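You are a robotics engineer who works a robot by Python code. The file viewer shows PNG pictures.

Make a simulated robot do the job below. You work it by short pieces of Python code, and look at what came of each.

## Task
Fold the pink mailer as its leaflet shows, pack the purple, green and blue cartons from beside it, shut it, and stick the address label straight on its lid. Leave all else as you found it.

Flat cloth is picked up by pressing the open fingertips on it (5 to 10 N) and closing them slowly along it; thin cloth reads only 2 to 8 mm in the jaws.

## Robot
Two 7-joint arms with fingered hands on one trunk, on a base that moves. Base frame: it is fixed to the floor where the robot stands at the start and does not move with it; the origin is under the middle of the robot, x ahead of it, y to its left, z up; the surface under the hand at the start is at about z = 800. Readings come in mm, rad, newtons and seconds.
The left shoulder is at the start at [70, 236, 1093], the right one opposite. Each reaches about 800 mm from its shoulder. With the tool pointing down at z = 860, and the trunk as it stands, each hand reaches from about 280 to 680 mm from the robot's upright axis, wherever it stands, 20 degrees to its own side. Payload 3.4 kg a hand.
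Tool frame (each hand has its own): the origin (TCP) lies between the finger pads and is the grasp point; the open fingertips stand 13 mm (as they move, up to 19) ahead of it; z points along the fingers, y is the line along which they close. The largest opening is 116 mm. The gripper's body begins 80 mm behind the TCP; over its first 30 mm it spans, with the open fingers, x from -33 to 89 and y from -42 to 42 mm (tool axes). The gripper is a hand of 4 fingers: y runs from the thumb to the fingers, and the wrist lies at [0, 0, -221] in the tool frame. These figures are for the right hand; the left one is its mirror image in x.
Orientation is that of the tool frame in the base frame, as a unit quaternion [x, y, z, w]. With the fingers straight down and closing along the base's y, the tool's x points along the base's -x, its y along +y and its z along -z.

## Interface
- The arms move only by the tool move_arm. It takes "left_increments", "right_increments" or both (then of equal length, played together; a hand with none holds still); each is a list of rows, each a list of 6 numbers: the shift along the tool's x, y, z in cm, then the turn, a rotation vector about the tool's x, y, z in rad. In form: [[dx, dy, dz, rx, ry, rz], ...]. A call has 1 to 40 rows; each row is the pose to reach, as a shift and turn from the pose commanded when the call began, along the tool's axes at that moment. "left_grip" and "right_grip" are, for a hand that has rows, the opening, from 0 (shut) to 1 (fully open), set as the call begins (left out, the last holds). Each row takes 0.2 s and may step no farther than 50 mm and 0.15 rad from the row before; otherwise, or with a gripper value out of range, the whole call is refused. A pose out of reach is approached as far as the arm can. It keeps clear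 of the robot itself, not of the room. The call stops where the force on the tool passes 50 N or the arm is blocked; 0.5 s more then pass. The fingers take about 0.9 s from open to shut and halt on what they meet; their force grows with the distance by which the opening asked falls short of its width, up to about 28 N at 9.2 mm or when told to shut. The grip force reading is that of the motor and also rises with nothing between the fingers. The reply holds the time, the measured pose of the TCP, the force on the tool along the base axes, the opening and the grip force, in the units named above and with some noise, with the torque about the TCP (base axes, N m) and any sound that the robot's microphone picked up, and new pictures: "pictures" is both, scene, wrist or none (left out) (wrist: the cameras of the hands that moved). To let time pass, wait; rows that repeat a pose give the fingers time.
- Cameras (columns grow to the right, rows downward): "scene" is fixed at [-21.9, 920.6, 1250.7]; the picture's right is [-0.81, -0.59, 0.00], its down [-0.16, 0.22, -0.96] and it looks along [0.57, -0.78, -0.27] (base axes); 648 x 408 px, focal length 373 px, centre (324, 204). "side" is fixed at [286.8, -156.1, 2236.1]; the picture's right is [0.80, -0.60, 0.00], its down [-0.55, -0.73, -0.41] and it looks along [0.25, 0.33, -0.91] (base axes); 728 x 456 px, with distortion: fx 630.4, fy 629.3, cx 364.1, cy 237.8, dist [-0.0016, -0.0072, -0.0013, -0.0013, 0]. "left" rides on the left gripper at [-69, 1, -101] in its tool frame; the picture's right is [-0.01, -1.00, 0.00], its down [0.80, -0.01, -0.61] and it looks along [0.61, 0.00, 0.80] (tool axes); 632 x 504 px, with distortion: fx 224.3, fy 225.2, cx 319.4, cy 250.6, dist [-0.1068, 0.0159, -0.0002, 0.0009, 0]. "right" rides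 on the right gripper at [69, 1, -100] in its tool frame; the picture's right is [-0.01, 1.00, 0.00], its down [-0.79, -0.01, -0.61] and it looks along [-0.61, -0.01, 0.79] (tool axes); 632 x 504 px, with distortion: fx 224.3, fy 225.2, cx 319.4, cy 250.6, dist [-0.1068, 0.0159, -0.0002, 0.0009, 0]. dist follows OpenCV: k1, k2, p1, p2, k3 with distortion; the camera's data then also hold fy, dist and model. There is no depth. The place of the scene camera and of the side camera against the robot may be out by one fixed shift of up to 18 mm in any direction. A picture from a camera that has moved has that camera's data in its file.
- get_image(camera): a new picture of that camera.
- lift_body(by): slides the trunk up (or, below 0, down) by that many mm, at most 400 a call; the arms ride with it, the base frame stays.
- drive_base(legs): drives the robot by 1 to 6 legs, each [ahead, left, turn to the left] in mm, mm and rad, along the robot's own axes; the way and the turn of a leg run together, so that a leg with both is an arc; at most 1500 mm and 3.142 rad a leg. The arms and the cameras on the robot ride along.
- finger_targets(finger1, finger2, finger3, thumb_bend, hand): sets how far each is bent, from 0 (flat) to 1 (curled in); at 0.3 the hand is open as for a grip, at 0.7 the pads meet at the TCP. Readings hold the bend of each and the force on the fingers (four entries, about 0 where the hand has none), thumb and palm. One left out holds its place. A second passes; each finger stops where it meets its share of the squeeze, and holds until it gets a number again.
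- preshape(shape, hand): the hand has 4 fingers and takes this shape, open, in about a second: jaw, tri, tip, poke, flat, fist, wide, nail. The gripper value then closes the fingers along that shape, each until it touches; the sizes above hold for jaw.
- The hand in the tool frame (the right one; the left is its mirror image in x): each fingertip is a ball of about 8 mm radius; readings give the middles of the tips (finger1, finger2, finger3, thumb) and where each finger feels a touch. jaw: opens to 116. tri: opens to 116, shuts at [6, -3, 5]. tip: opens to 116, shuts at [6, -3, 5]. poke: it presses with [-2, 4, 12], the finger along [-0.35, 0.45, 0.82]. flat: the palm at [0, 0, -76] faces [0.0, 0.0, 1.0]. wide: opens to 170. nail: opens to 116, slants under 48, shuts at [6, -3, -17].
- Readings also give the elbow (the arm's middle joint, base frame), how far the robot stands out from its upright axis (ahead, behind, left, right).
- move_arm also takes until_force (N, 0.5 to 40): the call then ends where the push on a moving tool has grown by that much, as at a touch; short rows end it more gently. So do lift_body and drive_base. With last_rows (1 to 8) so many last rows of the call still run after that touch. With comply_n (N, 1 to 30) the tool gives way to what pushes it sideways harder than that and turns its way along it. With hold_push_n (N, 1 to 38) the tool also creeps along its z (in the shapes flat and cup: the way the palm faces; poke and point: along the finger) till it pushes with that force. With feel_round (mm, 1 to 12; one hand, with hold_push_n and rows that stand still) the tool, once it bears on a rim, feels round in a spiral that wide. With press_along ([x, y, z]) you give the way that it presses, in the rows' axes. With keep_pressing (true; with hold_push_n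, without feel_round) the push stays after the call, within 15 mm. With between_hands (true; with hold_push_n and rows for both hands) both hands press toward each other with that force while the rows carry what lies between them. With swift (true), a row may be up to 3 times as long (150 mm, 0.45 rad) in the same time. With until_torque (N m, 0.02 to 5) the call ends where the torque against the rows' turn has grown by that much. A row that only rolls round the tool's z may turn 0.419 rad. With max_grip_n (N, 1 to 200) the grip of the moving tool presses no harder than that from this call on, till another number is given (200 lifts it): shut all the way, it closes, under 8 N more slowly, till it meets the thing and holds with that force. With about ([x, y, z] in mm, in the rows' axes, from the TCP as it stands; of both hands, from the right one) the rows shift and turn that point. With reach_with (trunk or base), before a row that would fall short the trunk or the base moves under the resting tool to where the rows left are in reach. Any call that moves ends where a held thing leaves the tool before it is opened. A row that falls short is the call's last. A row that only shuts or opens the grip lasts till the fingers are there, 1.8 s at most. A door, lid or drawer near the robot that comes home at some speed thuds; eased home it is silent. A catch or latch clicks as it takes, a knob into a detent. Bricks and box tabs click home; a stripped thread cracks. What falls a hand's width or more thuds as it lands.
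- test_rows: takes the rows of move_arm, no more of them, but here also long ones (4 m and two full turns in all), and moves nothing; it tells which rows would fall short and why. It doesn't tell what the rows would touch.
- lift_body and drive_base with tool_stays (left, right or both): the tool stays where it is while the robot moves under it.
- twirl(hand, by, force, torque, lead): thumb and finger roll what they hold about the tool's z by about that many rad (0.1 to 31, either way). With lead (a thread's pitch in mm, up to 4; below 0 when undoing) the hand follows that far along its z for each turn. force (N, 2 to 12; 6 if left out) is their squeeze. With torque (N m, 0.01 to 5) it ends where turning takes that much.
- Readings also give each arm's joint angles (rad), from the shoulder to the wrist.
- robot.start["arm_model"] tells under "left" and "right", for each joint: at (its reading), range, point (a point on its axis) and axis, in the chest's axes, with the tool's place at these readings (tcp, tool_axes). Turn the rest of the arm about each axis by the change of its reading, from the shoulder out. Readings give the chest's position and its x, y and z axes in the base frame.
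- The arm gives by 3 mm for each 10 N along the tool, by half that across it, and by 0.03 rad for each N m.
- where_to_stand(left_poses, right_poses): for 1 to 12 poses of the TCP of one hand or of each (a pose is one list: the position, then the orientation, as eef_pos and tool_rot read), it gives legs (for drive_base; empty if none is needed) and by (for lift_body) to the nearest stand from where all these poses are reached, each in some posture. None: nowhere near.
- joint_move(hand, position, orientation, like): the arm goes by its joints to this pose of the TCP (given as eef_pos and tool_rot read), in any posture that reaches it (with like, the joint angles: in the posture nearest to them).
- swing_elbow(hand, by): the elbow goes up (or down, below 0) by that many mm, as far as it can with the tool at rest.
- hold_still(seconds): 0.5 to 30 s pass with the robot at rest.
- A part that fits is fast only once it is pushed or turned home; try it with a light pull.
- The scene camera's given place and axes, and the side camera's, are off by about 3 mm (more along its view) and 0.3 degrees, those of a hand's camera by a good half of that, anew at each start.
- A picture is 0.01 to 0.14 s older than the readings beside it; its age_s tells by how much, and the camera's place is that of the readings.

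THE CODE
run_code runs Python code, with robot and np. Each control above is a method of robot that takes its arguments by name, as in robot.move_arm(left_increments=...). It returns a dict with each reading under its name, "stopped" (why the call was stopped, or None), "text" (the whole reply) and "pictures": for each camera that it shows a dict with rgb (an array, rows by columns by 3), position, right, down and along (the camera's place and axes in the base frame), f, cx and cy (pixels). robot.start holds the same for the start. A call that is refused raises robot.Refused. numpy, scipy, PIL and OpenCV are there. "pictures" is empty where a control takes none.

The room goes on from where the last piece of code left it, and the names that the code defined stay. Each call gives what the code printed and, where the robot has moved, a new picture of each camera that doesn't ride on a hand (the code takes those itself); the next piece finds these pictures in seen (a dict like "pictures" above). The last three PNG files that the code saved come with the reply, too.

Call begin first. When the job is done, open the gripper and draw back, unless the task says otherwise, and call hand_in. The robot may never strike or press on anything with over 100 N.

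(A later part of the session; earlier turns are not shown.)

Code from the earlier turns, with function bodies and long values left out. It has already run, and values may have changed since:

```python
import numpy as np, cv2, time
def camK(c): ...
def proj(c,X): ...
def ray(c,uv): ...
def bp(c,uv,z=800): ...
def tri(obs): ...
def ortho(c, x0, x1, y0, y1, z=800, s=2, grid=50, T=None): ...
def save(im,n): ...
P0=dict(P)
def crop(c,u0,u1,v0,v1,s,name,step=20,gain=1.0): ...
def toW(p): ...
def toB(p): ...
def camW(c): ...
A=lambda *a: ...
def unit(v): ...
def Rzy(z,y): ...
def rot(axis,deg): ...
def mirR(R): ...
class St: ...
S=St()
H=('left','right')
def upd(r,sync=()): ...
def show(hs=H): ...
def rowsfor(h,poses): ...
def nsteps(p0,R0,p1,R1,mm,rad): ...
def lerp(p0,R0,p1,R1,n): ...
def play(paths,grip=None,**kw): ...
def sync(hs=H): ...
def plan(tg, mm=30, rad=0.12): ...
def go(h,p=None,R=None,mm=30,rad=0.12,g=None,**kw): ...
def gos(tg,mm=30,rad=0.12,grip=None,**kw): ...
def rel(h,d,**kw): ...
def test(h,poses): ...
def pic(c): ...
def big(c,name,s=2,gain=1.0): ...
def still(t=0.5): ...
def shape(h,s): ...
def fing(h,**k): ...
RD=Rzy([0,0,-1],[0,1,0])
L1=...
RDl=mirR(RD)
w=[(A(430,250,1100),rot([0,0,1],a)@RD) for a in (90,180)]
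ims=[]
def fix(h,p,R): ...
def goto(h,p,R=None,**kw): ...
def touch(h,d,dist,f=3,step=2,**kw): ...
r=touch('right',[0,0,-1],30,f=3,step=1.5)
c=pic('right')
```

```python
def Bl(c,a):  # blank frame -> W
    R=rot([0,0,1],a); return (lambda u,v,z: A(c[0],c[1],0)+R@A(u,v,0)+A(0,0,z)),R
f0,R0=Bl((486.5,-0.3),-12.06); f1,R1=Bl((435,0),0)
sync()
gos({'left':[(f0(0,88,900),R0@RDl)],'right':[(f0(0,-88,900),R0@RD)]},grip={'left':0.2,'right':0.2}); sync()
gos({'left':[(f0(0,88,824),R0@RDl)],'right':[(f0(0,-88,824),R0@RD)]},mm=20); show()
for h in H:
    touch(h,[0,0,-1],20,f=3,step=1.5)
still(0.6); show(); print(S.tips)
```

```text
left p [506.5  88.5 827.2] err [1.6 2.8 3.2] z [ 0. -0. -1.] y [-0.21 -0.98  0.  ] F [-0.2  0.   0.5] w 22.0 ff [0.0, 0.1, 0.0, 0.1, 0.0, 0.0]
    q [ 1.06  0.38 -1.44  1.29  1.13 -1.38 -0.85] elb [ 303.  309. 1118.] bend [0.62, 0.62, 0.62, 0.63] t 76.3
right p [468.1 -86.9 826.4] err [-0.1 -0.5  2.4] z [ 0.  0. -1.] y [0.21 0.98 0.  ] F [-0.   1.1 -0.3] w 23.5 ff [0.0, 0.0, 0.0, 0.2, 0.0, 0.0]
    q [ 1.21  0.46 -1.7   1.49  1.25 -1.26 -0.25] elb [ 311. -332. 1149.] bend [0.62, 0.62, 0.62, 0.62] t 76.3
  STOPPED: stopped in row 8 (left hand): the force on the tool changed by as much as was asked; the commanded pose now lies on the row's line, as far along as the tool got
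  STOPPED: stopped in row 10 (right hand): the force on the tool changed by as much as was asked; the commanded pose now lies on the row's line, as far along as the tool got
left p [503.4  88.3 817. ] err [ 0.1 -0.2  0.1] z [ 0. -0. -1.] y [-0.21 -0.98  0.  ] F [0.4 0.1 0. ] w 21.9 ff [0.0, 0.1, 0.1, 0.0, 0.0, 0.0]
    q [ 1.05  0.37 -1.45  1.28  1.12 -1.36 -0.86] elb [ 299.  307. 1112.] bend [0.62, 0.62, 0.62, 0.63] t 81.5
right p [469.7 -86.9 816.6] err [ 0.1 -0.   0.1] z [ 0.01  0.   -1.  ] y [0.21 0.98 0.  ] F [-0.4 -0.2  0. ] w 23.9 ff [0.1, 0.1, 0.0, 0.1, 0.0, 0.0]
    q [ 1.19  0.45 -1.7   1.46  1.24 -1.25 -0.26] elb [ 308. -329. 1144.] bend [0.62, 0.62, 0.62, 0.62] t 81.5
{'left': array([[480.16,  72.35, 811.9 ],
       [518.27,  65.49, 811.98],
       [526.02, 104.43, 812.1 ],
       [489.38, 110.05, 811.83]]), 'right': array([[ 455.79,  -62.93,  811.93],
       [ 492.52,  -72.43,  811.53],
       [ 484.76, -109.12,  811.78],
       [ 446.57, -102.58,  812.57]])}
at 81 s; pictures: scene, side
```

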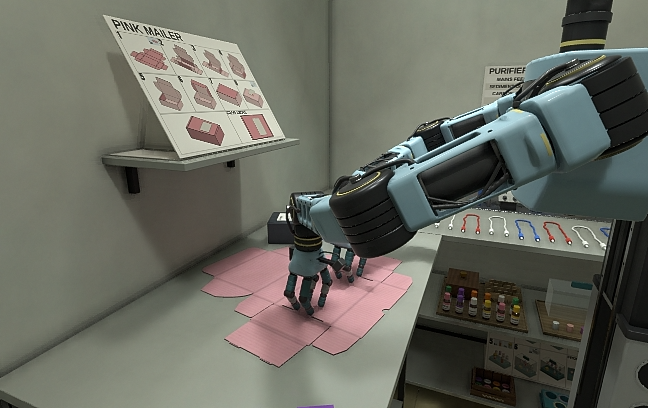

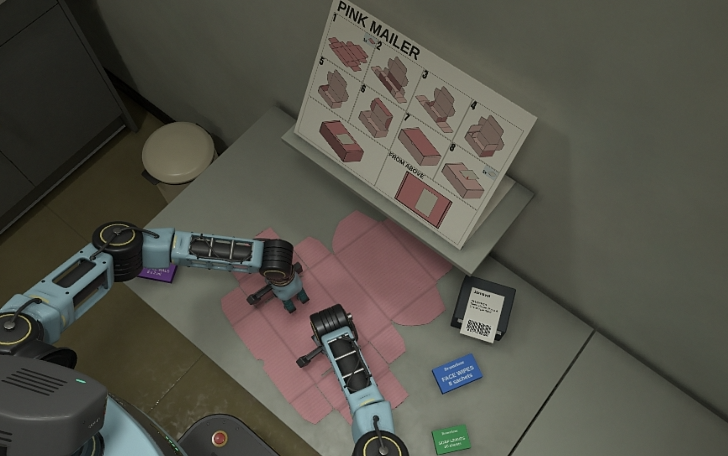

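```python
def dragpath(h,c0,a0,c1,a1,n,pre=4):
    p,R=S.cp[h],S.cR[h]; out=[(p,R)]*pre
    for i in range(1,n+1):
        s=i/n; c=A(*c0,0)*(1-s)+A(*c1,0)*s; Q=rot([0,0,1],(a1-a0)*s)
        out.append((c+Q@(p-A(*c0,0)),Q@R))
    return out
r=play({h:dragpath(h,(486.5,-0.3),-12.06,(440,0),0,16) for h in H},hold_push_n=4); show()
gos({h:[(S.cp[h]+A(0,0,40),None)] for h in H})
gos({'left':[(A(420,250,1000),RDl)],'right':[(A(390,-30,1010),RD)]},grip={'left':1,'right':1}); sync()
c=pic('right'); C1=c
save(ortho(c,270,900,-400,400,802,1.8),'a.png')
```

```text
left p [438.5  90.3 817.5] err [0. 0. 0.] z [-0. -0. -1.] y [-0.01 -1.    0.  ] F [ 1.2 -0.3  3.6] w 24.3 ff [1.8, 0.1, 1.0, 0.1, 1.2, 0.0]
    q [ 0.96  0.51 -1.44  1.61  1.03 -1.41 -0.47] elb [ 277.  343. 1102.] bend [0.62, 0.62, 0.62, 0.62] t 85.9
right p [441.5 -90.4 816.1] err [0. 0. 0.] z [ 0.01  0.   -1.  ] y [0.01 1.   0.  ] F [1.  0.1 3.4] w 23.9 ff [1.9, 0.1, 0.1, 0.0, 2.5, 0.0]
    q [ 1.19  0.5  -1.73  1.6   1.21 -1.24 -0.38] elb [ 303. -342. 1147.] bend [0.62, 0.62, 0.62, 0.61] t 85.9
at 90 s; pictures: scene, side, a.png
```

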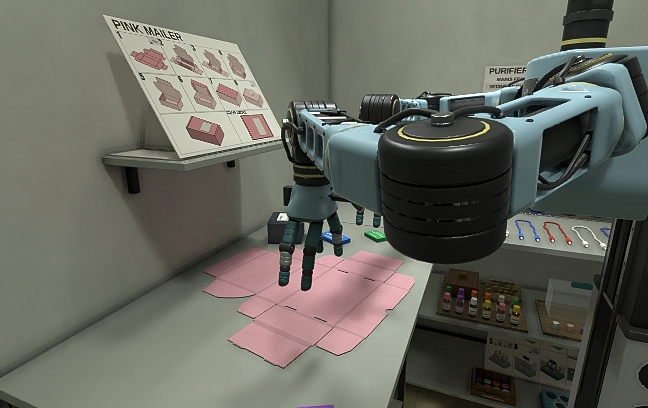

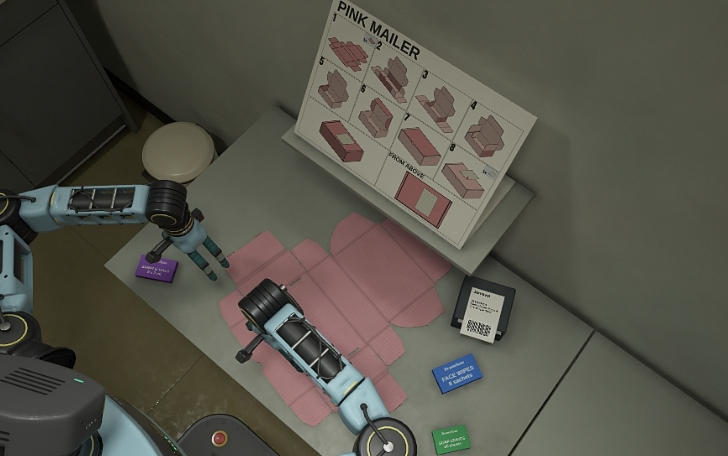

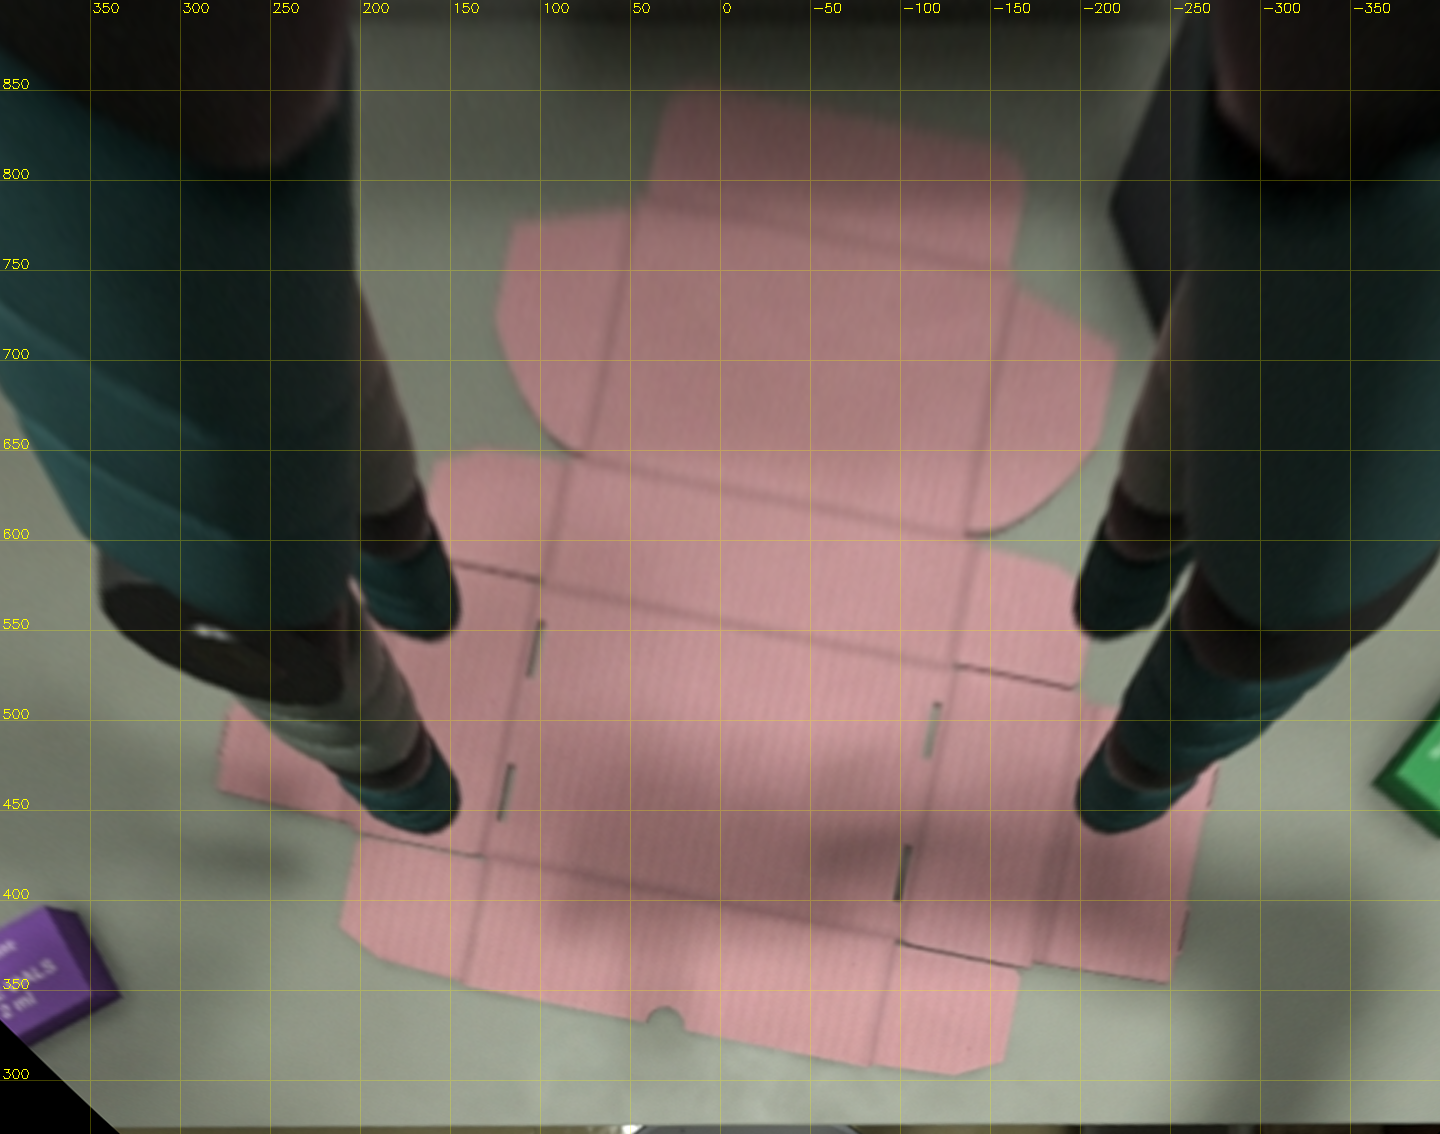

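```python
f0,R0=Bl((476.7,0.7),-11.8)
gos({'left':[(f0(10,110,900),R0@RDl)],'right':[(f0(10,-110,900),R0@RD)]},grip={'left':1,'right':1}); sync()
gos({'left':[(f0(10,110,821),R0@RDl)],'right':[(f0(10,-110,821),R0@RD)]},mm=20)
r=play({h:[(S.cp[h],S.cR[h])]*8 for h in H},hold_push_n=4); show(); print(r.get('left_touch'),r.get('right_touch'))
r=play({h:dragpath(h,(476.7,0.7),-11.8,(440,0),0,16,pre=1) for h in H},hold_push_n=4); show()
gos({h:[(S.cp[h]+A(0,0,40),None)] for h in H})
gos({'left':[(A(420,250,1000),RDl)],'right':[(A(390,-30,1010),RD)]},grip={'left':1,'right':1}); sync()
c=pic('right'); C1=c
save(ortho(c,270,900,-400,400,802,1.8),'a.png')
```

```text
left p [507.6 107.  813.4] err [0. 0. 0.] z [ 0.  0. -1.] y [-0.2  -0.98 -0.  ] F [-0.1 -0.3  4.1] w 115.6 ff [1.1, 1.7, 0.8, 0.0, 0.7, 0.1]
    q [ 1.02  0.4  -1.4   1.27  1.09 -1.37 -0.9 ] elb [ 297.  315. 1110.] bend [0.3, 0.3, 0.3, 0.3] t 96.1
right p [ 464.7 -109.1  814.5] err [0. 0. 0.] z [ 0. -0. -1.] y [ 0.21  0.98 -0.  ] F [-1.1 -0.2  3.5] w 115.1 ff [1.2, 1.1, 0.8, 0.0, 0.7, 0.1]
    q [ 1.18  0.51 -1.69  1.5   1.23 -1.24 -0.29] elb [ 301. -346. 1143.] bend [0.3, 0.3, 0.3, 0.31] t 96.1
[[-19.3, 66.1, 10.8], [19.5, 65.9, 11.6], [19.0, -66.1, 11.9], [-19.5, -65.9, 12.0]] [[19.1, 66.2, 10.3], [-19.2, 65.9, 12.5], [-18.9, -66.4, 11.2], [19.1, -66.2, 11.8]]
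left p [449.2 110.5 814.2] err [0. 0. 0.] z [ 0.01  0.   -1.  ] y [-0. -1. -0.] F [ 2.2 -0.5  3.4] w 115.2 ff [1.7, 0.7, 0.6, 0.1, 1.0, 0.1]
    q [ 0.93  0.54 -1.39  1.58  1.02 -1.41 -0.53] elb [ 271.  351. 1099.] bend [0.3, 0.3, 0.3, 0.3] t 100.1
right p [ 451.5 -109.1  813.5] err [0. 0. 0.] z [ 0.  0. -1.] y [0.01 1.   0.  ] F [1.5 0.5 4.4] w 115.8 ff [1.4, 0.9, 1.2, 0.0, 0.9, 0.0]
    q [ 1.18  0.54 -1.71  1.57  1.22 -1.24 -0.45] elb [ 299. -353. 1145.] bend [0.3, 0.3, 0.29, 0.3] t 100.1
at 104 s; pictures: scene, side, a.png
```

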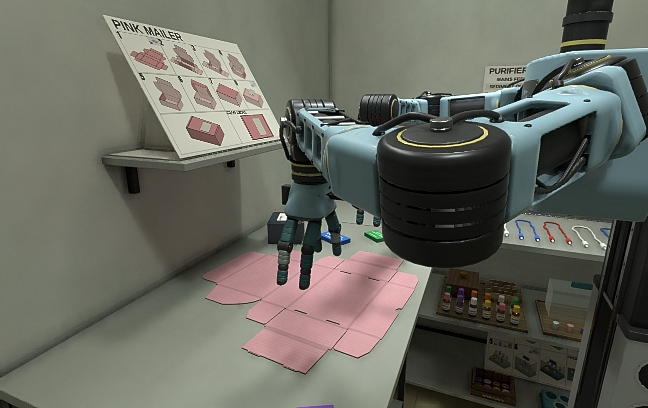

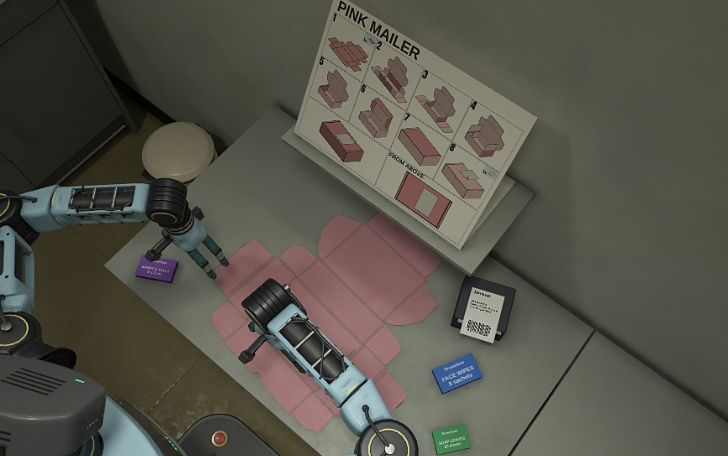

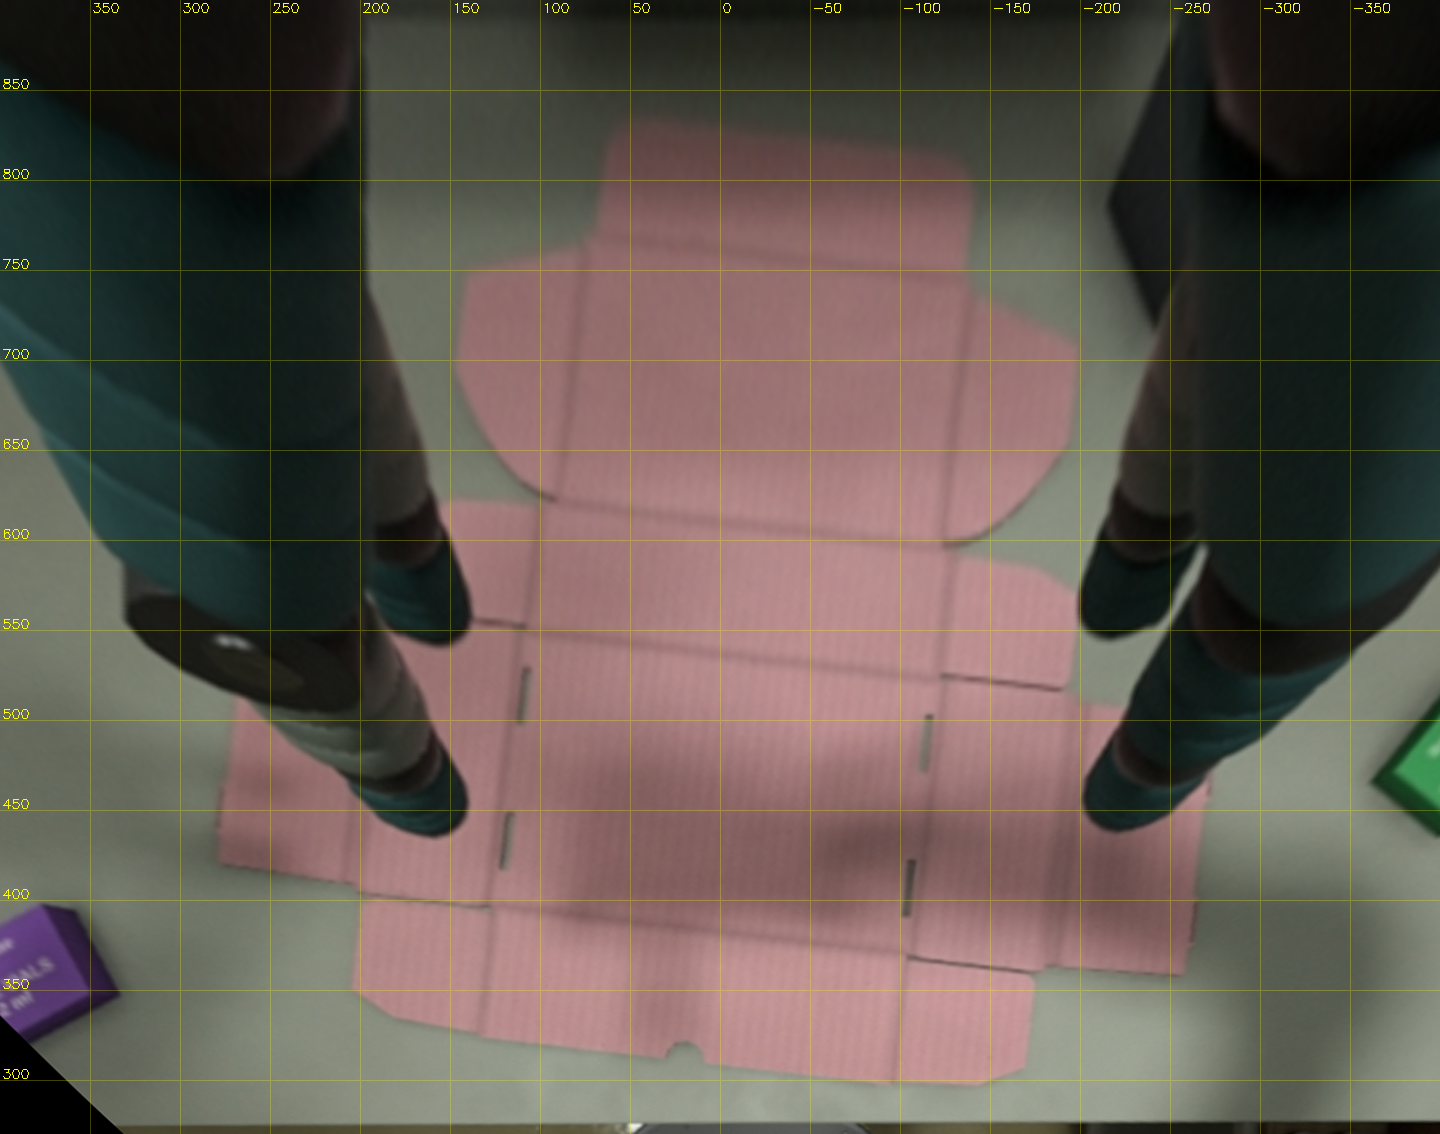

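```python
def findslots(c,guess,ang,z=802,which=((40.3,112.3),(-40.3,112.3),(40.3,-112.3),(-40.3,-112.3))):
    f,R=Bl(guess,ang); pts=[]
    for (u,v) in which:
        T=lambda Pn: (Pn*A(1,1,0))@R.T+A(guess[0],guess[1],z)
        im=ortho(c,u-35,u+35,v-22,v+22,0,4,0,T).astype(float)
        rg=(im[...,0]-im[...,1])/(im.sum(2)+1)
        m=np.median(rg); w=np.clip((m-rg)/m-0.35,0,None)
        n,lab,st,cen=cv2.connectedComponentsWithStats((w>0).astype(np.uint8))
        if n<2: pts.append(None); continue
        k=1+np.argmax(st[1:,4]); ww=w*(lab==k); yy,xx=np.mgrid[:w.shape[0],:w.shape[1]]
        uu=u+35-(st[k,1]+(st[k,3]-1)/2)/4; vv=v+22-(xx*ww).sum()/ww.sum()/4
        pts.append((f(uu,vv,0)[:2],st[k,3]/4))
    ok=[i for i,p in enumerate(pts) if p is not None and 24<p[1]<38]
    Q=np.array([pts[i][0] for i in ok]); M=np.array([which[i] for i in ok],float)
    qm,mm_=Q.mean(0),M.mean(0); Hh=(M-mm_).T@(Q-qm); a=np.arctan2(Hh[0,1]-Hh[1,0],Hh[0,0]+Hh[1,1])
    R2=np.array([[np.cos(a),-np.sin(a)],[np.sin(a),np.cos(a)]]); cen=qm-R2@mm_
    print('blank',cen,round(np.degrees(a),2),'n',len(ok),'res',((Q-cen)@R2-M).round(1).tolist())
    return cen,float(np.degrees(a))
BC,BA=findslots(C1,(460,2.3),-6.8)
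def drag(c0,a0,c1,a1,N=8,n=30):
    f0,R0=Bl(c0,a0)
    gos({'left':[(f0(10,110,880),R0@RDl)],'right':[(f0(10,-110,880),R0@RD)]},grip={'left':1,'right':1}); sync()
    gos({'left':[(f0(10,110,819),R0@RDl)],'right':[(f0(10,-110,819),R0@RD)]},mm=20)
    r=play({h:[(S.cp[h],S.cR[h])]*8 for h in H},hold_push_n=N)
    r=play({h:dragpath(h,c0,a0,c1,a1,n,pre=1) for h in H},hold_push_n=N); show()
    gos({h:[(S.cp[h]+A(0,0,40),None)] for h in H})
    gos({'left':[(A(420,250,1000),RDl)],'right':[(A(390,-10,1010),RD)]},grip={'left':1,'right':1}); sync()
    return pic('right')
C1=drag(BC,BA,(435,0),0)
save(ortho(C1,270,900,-400,400,802,1.8),'a.png')
BC,BA=findslots(C1,(440,0),-1)
```

```text
blank [459.22   2.1 ] -6.65 n 4 res [[0.2, -0.5], [-0.2, -0.2], [0.1, 0.4], [-0.0, 0.3]]
left p [447.3 107.6 814.1] err [0. 0. 0.] z [ 0.01 -0.   -1.  ] y [-0.01 -1.    0.  ] F [2.2 0.4 6.9] w 115.1 ff [1.7, 2.4, 2.4, 0.0, 1.6, 0.0]
    q [ 0.91  0.54 -1.38  1.59  1.   -1.42 -0.54] elb [ 267.  352. 1096.] bend [0.3, 0.3, 0.3, 0.31] t 116.6
right p [ 449.7 -107.9  813.9] err [0. 0. 0.] z [ 0. -0. -1.] y [ 0.01  1.   -0.  ] F [1.4 0.1 7.8] w 114.8 ff [1.7, 2.2, 1.4, 0.0, 2.2, 0.0]
    q [ 1.17  0.54 -1.7   1.58  1.2  -1.24 -0.44] elb [ 295. -352. 1141.] bend [0.3, 0.3, 0.3, 0.3] t 116.6
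blank [443.21  -0.36] -2.3 n 4 res [[-0.1, -0.3], [0.1, -0.2], [0.3, 0.3], [-0.3, 0.3]]
at 120 s; pictures: scene, side, a.png
```

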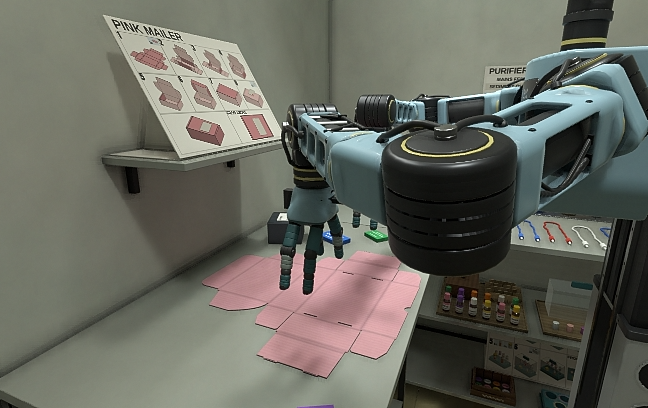

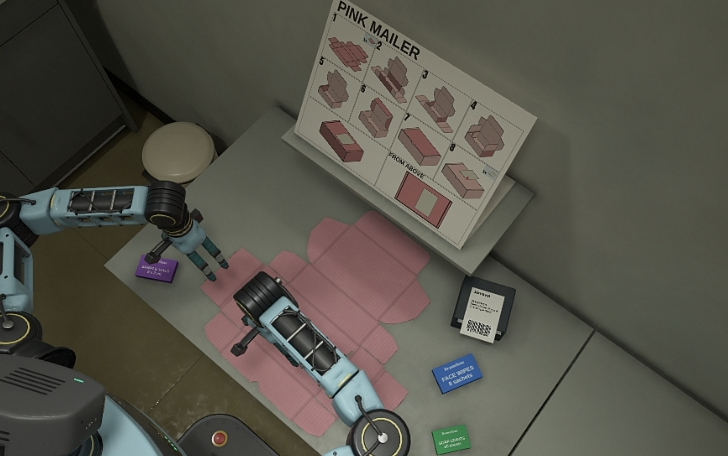

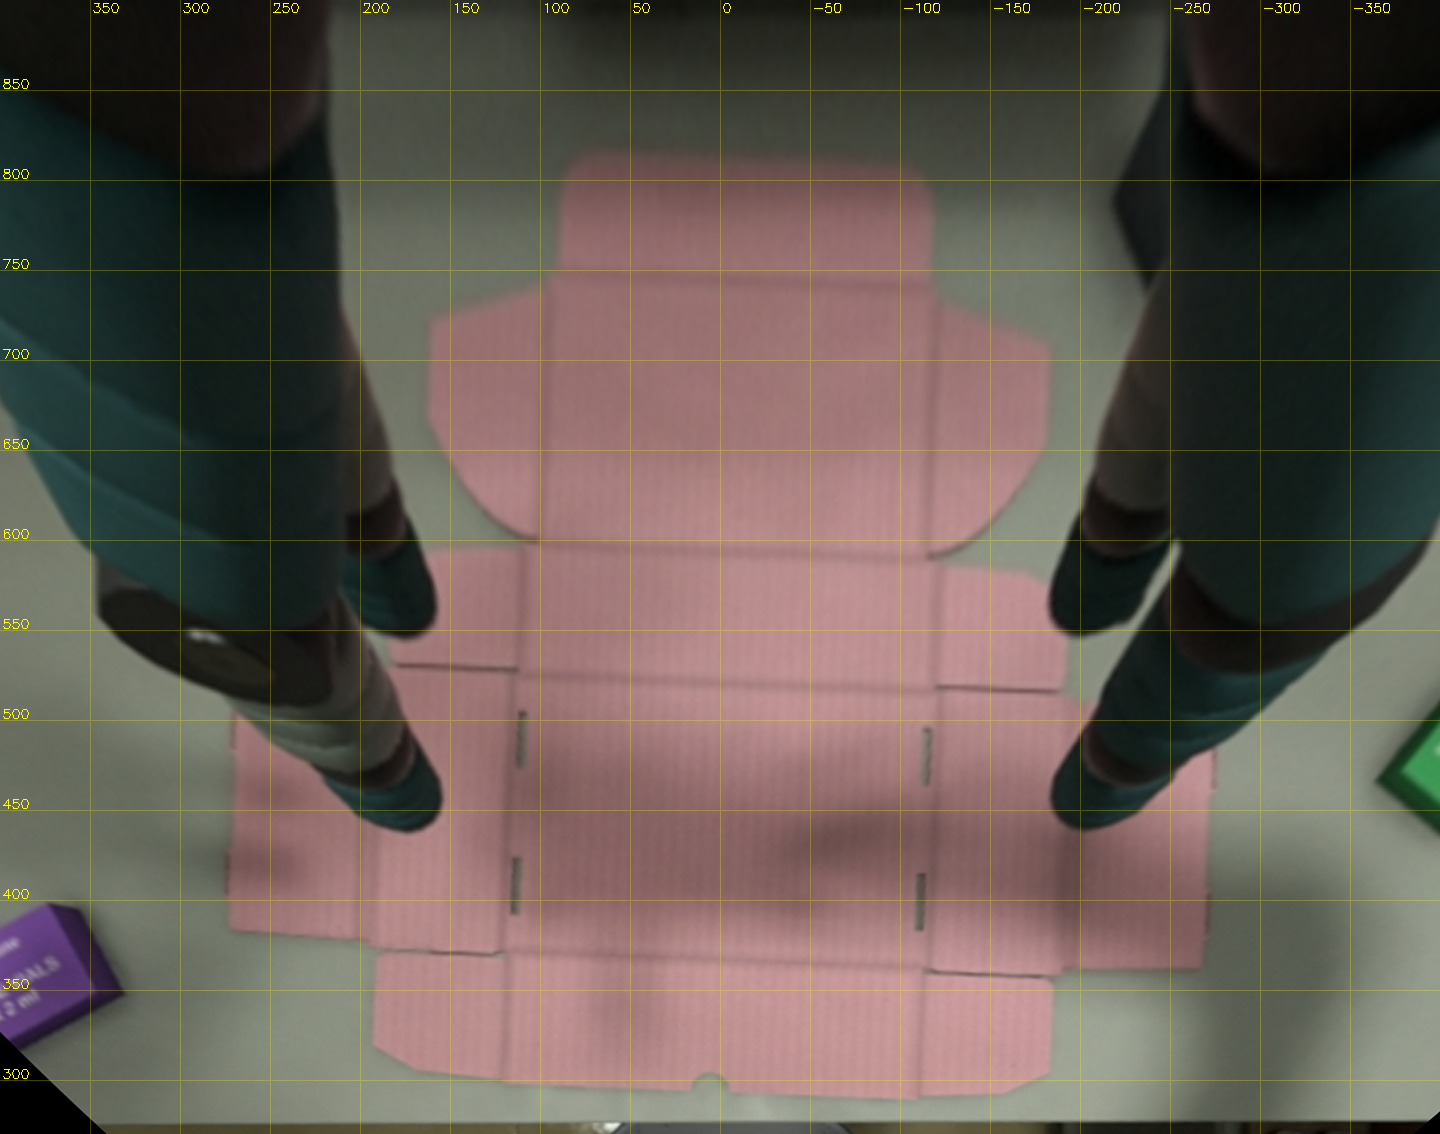

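```python
SC=camW(P0['scene']); SD=camW(P0['side'])
print(SC['position'],SC['along'],SC['right'])
pt=SC['position']+230*SC['along']
zt=unit(-SC['right']+0.0); xt=SC['along']
for sg in (1,-1):
    Rv=Rzy(zt,np.cross(zt,sg*xt)); print(Rv)
    test('left',[(A(400,400,1100),Rzy([1,0.2,-1],Rv[:,1]+RDl[:,1])),(pt+zt*40,Rv)])
```

```text
[ 193.54  756.93 1250.7 ] [ 0.37 -0.89 -0.27] [-0.92 -0.39  0.  ]
[[ 0.37 -0.1   0.92]
 [-0.89  0.25  0.39]
 [-0.27 -0.96  0.  ]]
left hand would fall short: row 1, 2 (row 1: joint 4 at its end (1 is at the shoulder); short by 51.0 mm and 0.297 rad; another posture of the arm reaches the last pose; with reach_with the robot looks for a place from which the rows are in reach)
left fingertips at the last pose, as now bent (base frame): [[124.0, 796.0, 1133.0], [146.0, 767.0, 1123.0], [167.0, 738.0, 1250.0], [146.0, 767.0, 1260.0]]
[[-0.37  0.1   0.92]
 [ 0.89 -0.25  0.39]
 [ 0.27  0.96  0.  ]]
left hand would fall short: row 1, 2 (row 1: joint 4 at its end (1 is at the shoulder); short by 41.0 mm and 0.227 rad; another posture of the arm reaches the last pose; with reach_with the robot looks for a place from which the rows are in reach)
left fingertips at the last pose, as now bent (base frame): [[167.0, 738.0, 1250.0], [146.0, 767.0, 1260.0], [124.0, 796.0, 1133.0], [146.0, 767.0, 1123.0]]
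at 120 s; pictures: scene, side
```

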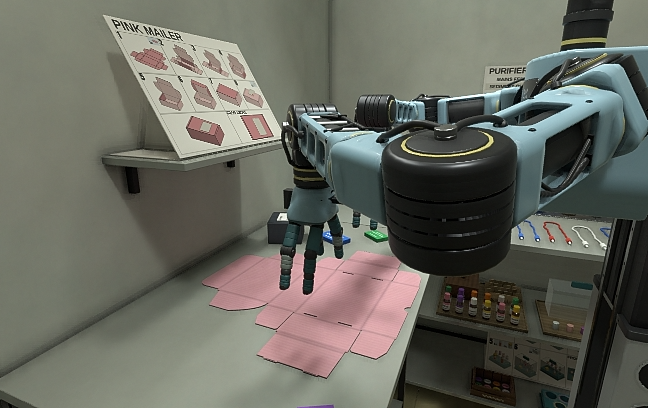

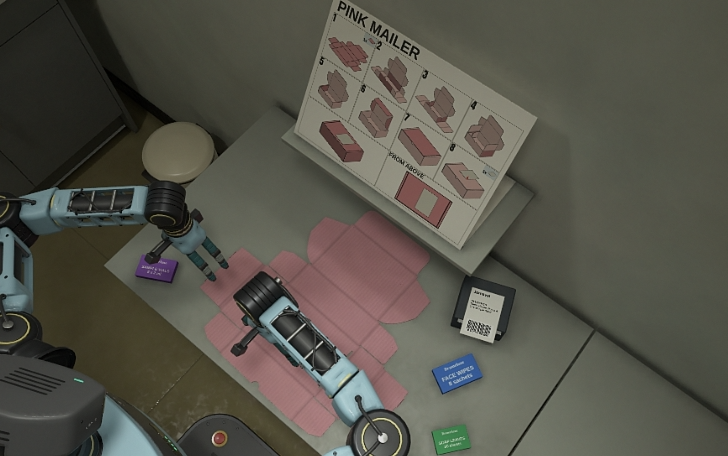

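```python
Rv=rot([0,0,1],-67)@RDl
pt=SC['position']+235*SC['along']; pt[2]=1170; print(pt)
wp=[(A(400,420,1080),rot([0,0,1],-30)@RDl),(pt,Rv)]
r=test('left',wp)
if 'every row' in r['text']:
    gos({'left':wp}); show('left')
    ims=[]
    def grab():
        c=pic('scene'); u,v=proj(c,S.p['left'])[0]; u=int(u);v=int(v)
        return c
    c1=grab()
    play({'left':[(S.cp['left'],S.cR['left'])]*2},grip={'left':0.2}); c2=grab()
    shape('left','nail'); r=play({'left':[(S.cp['left'],S.cR['left'])]*2},grip={'left':0.35}); c3=grab(); print(r['left_fingertips'])
    crop(c1,160,490,20,290,4,'a.png');crop(c2,200,450,50,290,5,'b.png');crop(c3,200,450,50,290,5,'c.png')
```

```text
[ 281.48  548.33 1170.  ]
every row is in reach
left fingertips at the last pose, as now bent (base frame): [[48.0, 712.0, 1167.0], [71.0, 682.0, 1167.0], [177.0, 761.0, 1167.0], [154.0, 791.0, 1167.0]]
left p [ 279.4  545.6 1172.1] err [-2.1 -2.8  2.1] z [-0.  0. -1.] y [-0.92 -0.4   0.  ] F [-0.2  0.6 -0.3] w 116.0 ff [0.0, 0.1, 0.0, 0.0, 0.1, 0.1]
    q [ 1.2   1.98 -0.85  1.82  1.81 -1.89 -2.8 ] elb [  -5.  494. 1295.] bend [0.3, 0.3, 0.29, 0.3] t 123.7
[[-19.0, 25.8, -14.9], [18.5, 25.7, -16.4], [18.8, -25.7, -16.7], [-18.6, -26.1, -16.2]]
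at 128 s; pictures: scene, side, a.png, b.png, c.png
```

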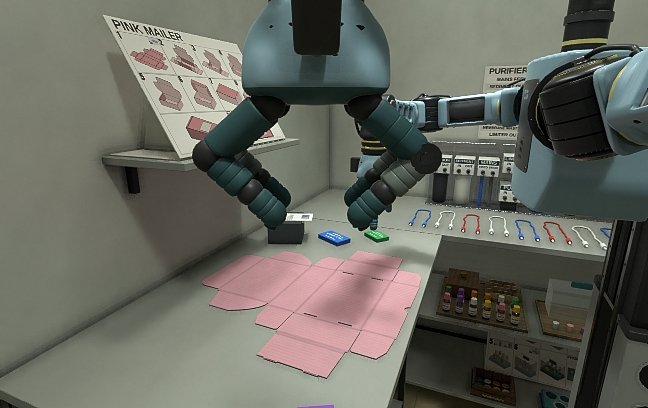

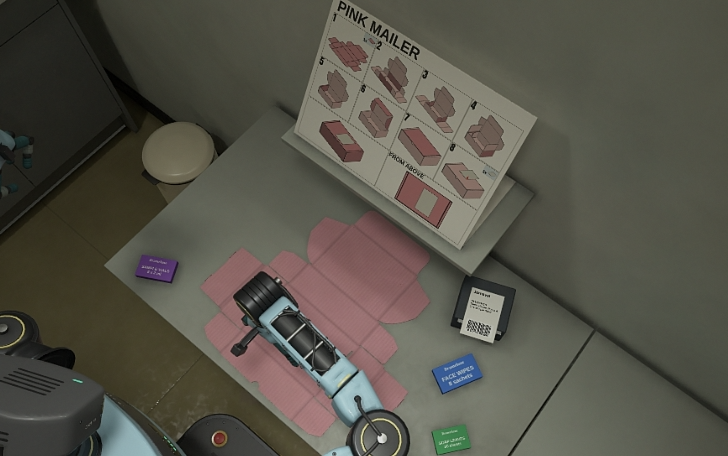

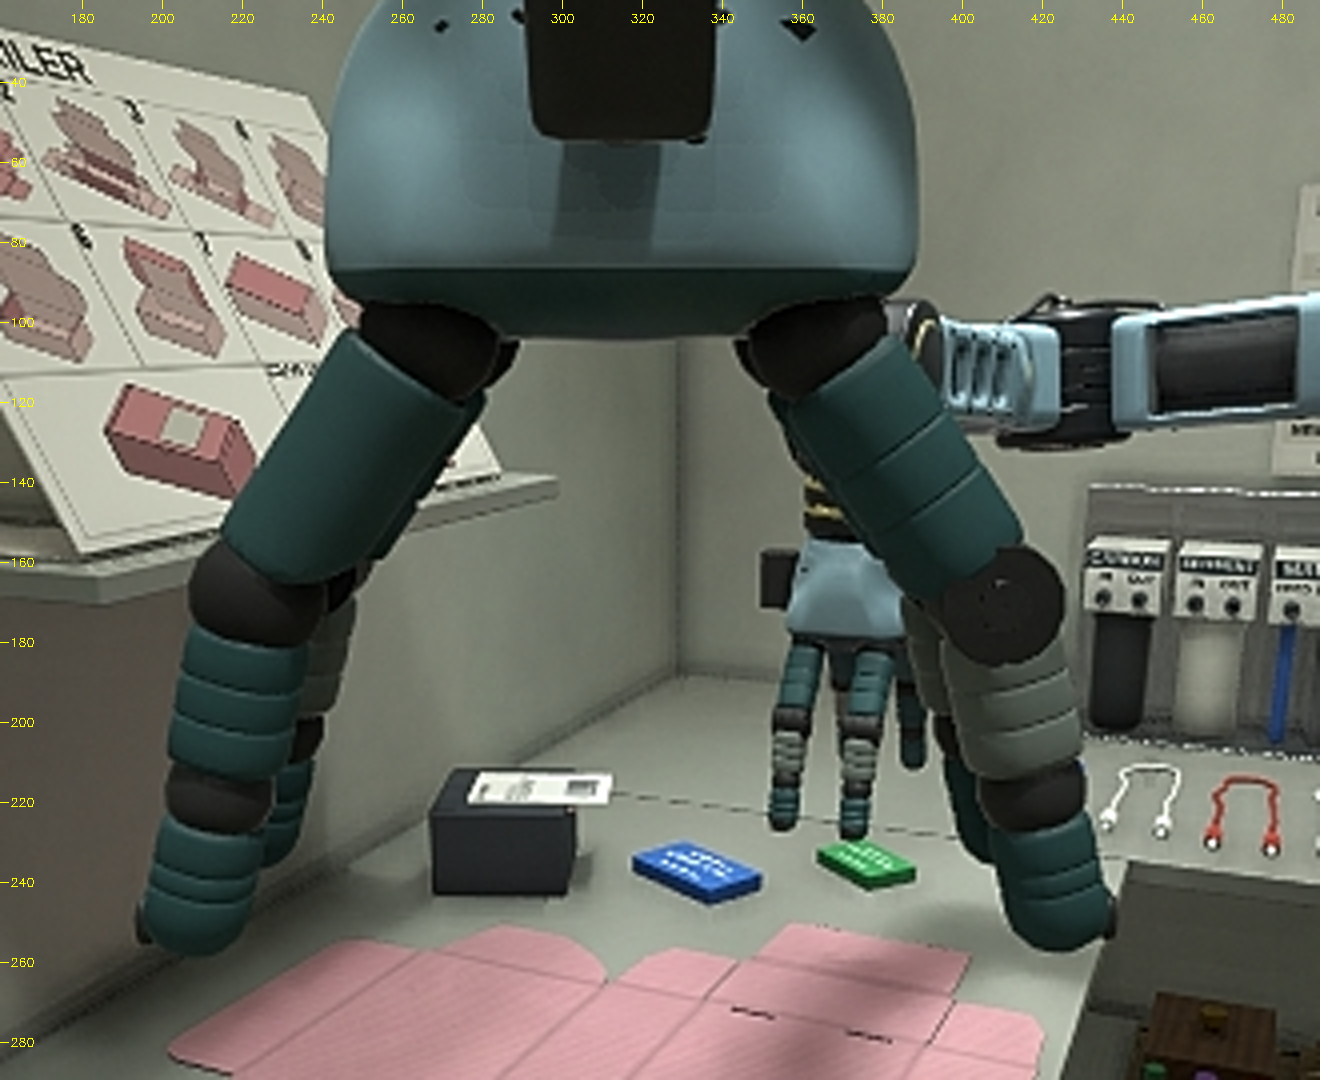

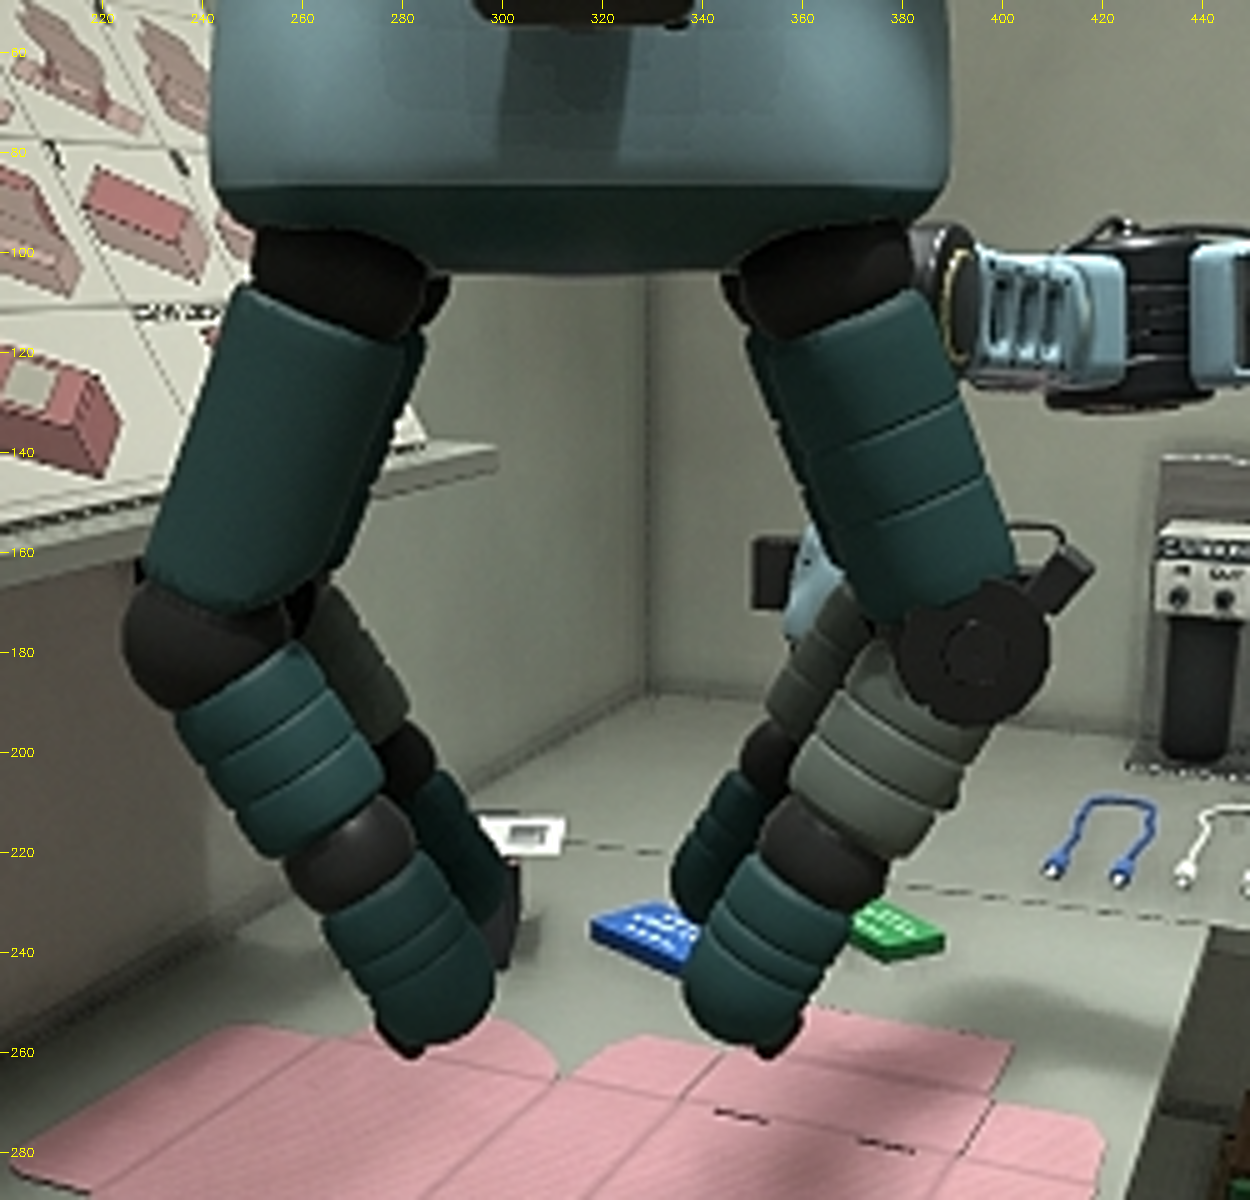

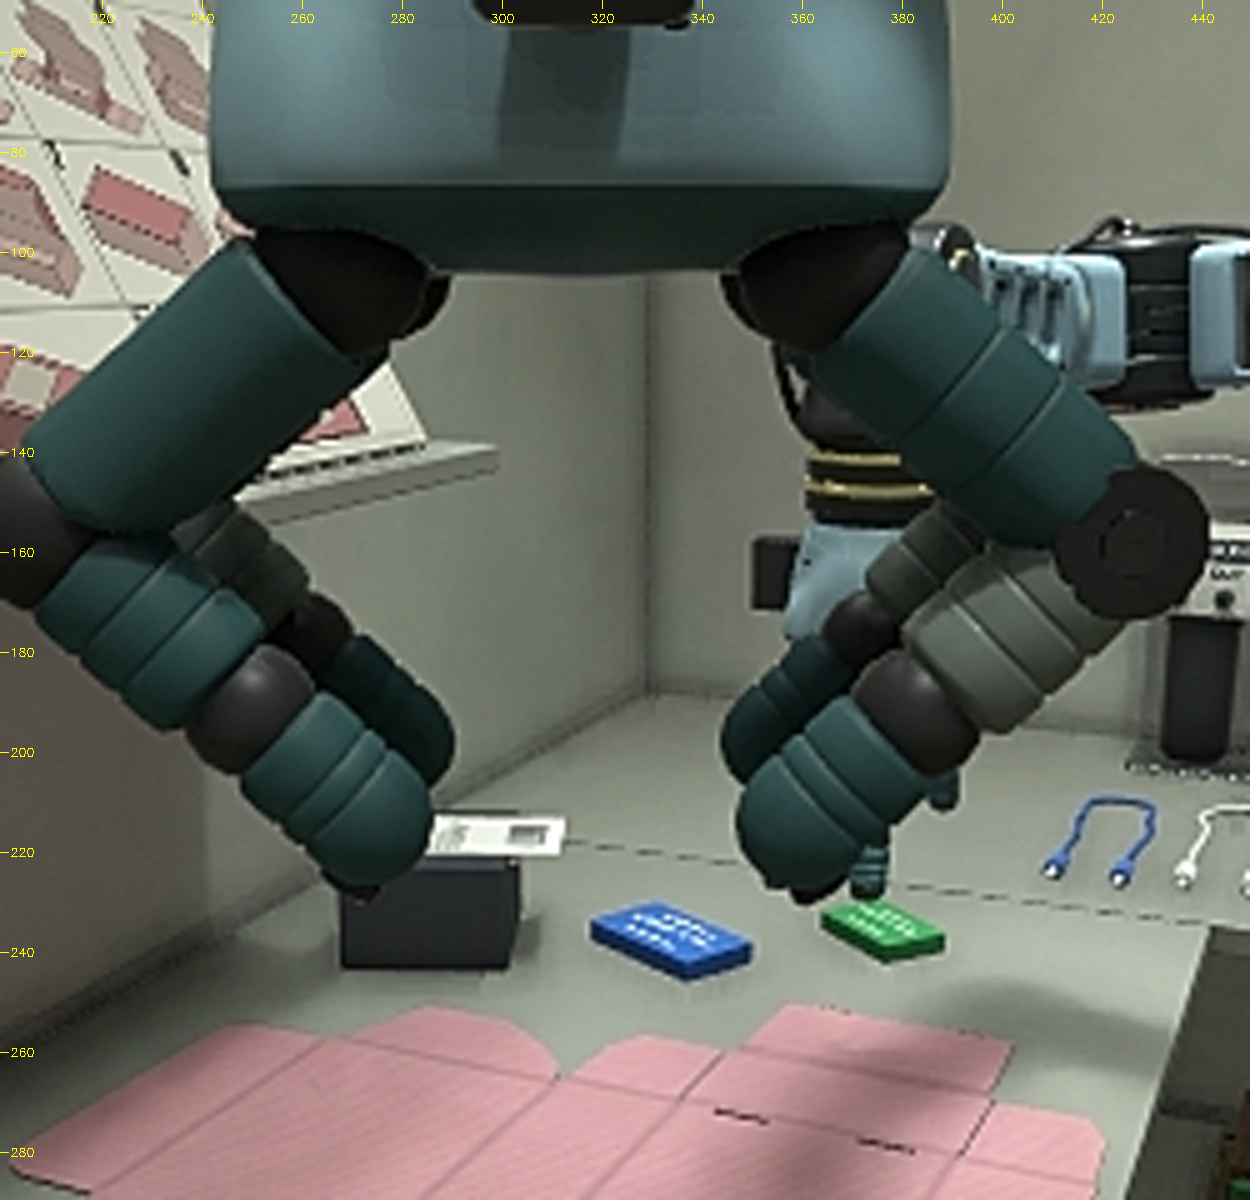

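```python
def at(R,tp,wp): return A(*wp)-R@A(*tp)
shape('left','jaw')
gos({'left':[(A(400,420,1080),rot([0,0,1],-30)@RDl),(A(430,200,950),RDl)],'right':[(A(400,-150,1010),RD),(A(430,-300,950),RD)]},grip={'left':1,'right':1}); sync()
f,Rb=Bl(BC,BA)
goto('left',f(0,40,822),Rb@RDl)
r=play({'left':[(S.cp['left'],S.cR['left'])]*8},hold_push_n=10,keep_pressing=True); show('left')
Rs=Rb@rot([1,0,0],59)@RD; print(Rs)
LOW=(0,-66,5)
wp=[(at(Rs,LOW,f(0,-290,870)),Rs),(at(Rs,LOW,f(0,-286,818)),Rs)]
r=test('right',wp)
if 'every row' in r['text']:
    gos({'right':wp[:1]}); sync('right'); goto('right',*wp[1],mm=15); show('right'); print(S.tips['right'])
    big(pic('right'),'a.png')
```

```text
left p [444.9  38.7 813.7] err [0. 0. 0.] z [ 0.  0. -1.] y [-0.04 -1.   -0.  ] F [-0.3  0.6  9.2] w 115.4 ff [3.4, 1.5, 1.6, 0.0, 2.9, 0.0]
    q [ 0.87  0.31 -1.32  1.44  0.91 -1.49 -0.53] elb [ 281.  294. 1080.] bend [0.29, 0.3, 0.3, 0.28] t 138.6
[[-1.    0.02  0.03]
 [ 0.04  0.51  0.86]
 [ 0.    0.86 -0.52]]
every row is in reach
right fingertips at the last pose, as now bent (base frame): [[421.0, 25.0, 931.0], [458.0, 31.0, 931.0], [472.0, -34.0, 818.0], [435.0, -42.0, 817.0]]
right p [ 432.5 -256.7  876.9] err [-0.4 -0.2 -0.2] z [ 0.04  0.86 -0.51] y [0.02 0.51 0.86] F [-0.2  0.6  0.1] w 115.0 ff [0.1, 0.0, 0.0, 0.0, 0.1, 0.0]
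    q [ 0.83  1.18 -1.41  1.38  2.59 -1.07 -1.98] elb [ 167. -476. 1160.] bend [0.3, 0.3, 0.3, 0.3] t 143.1
[[ 414.61 -217.97  930.84]
 [ 452.83 -220.61  931.22]
 [ 450.76 -287.09  817.66]
 [ 413.41 -285.21  817.83]]
at 143 s; pictures: scene, side, a.png
```

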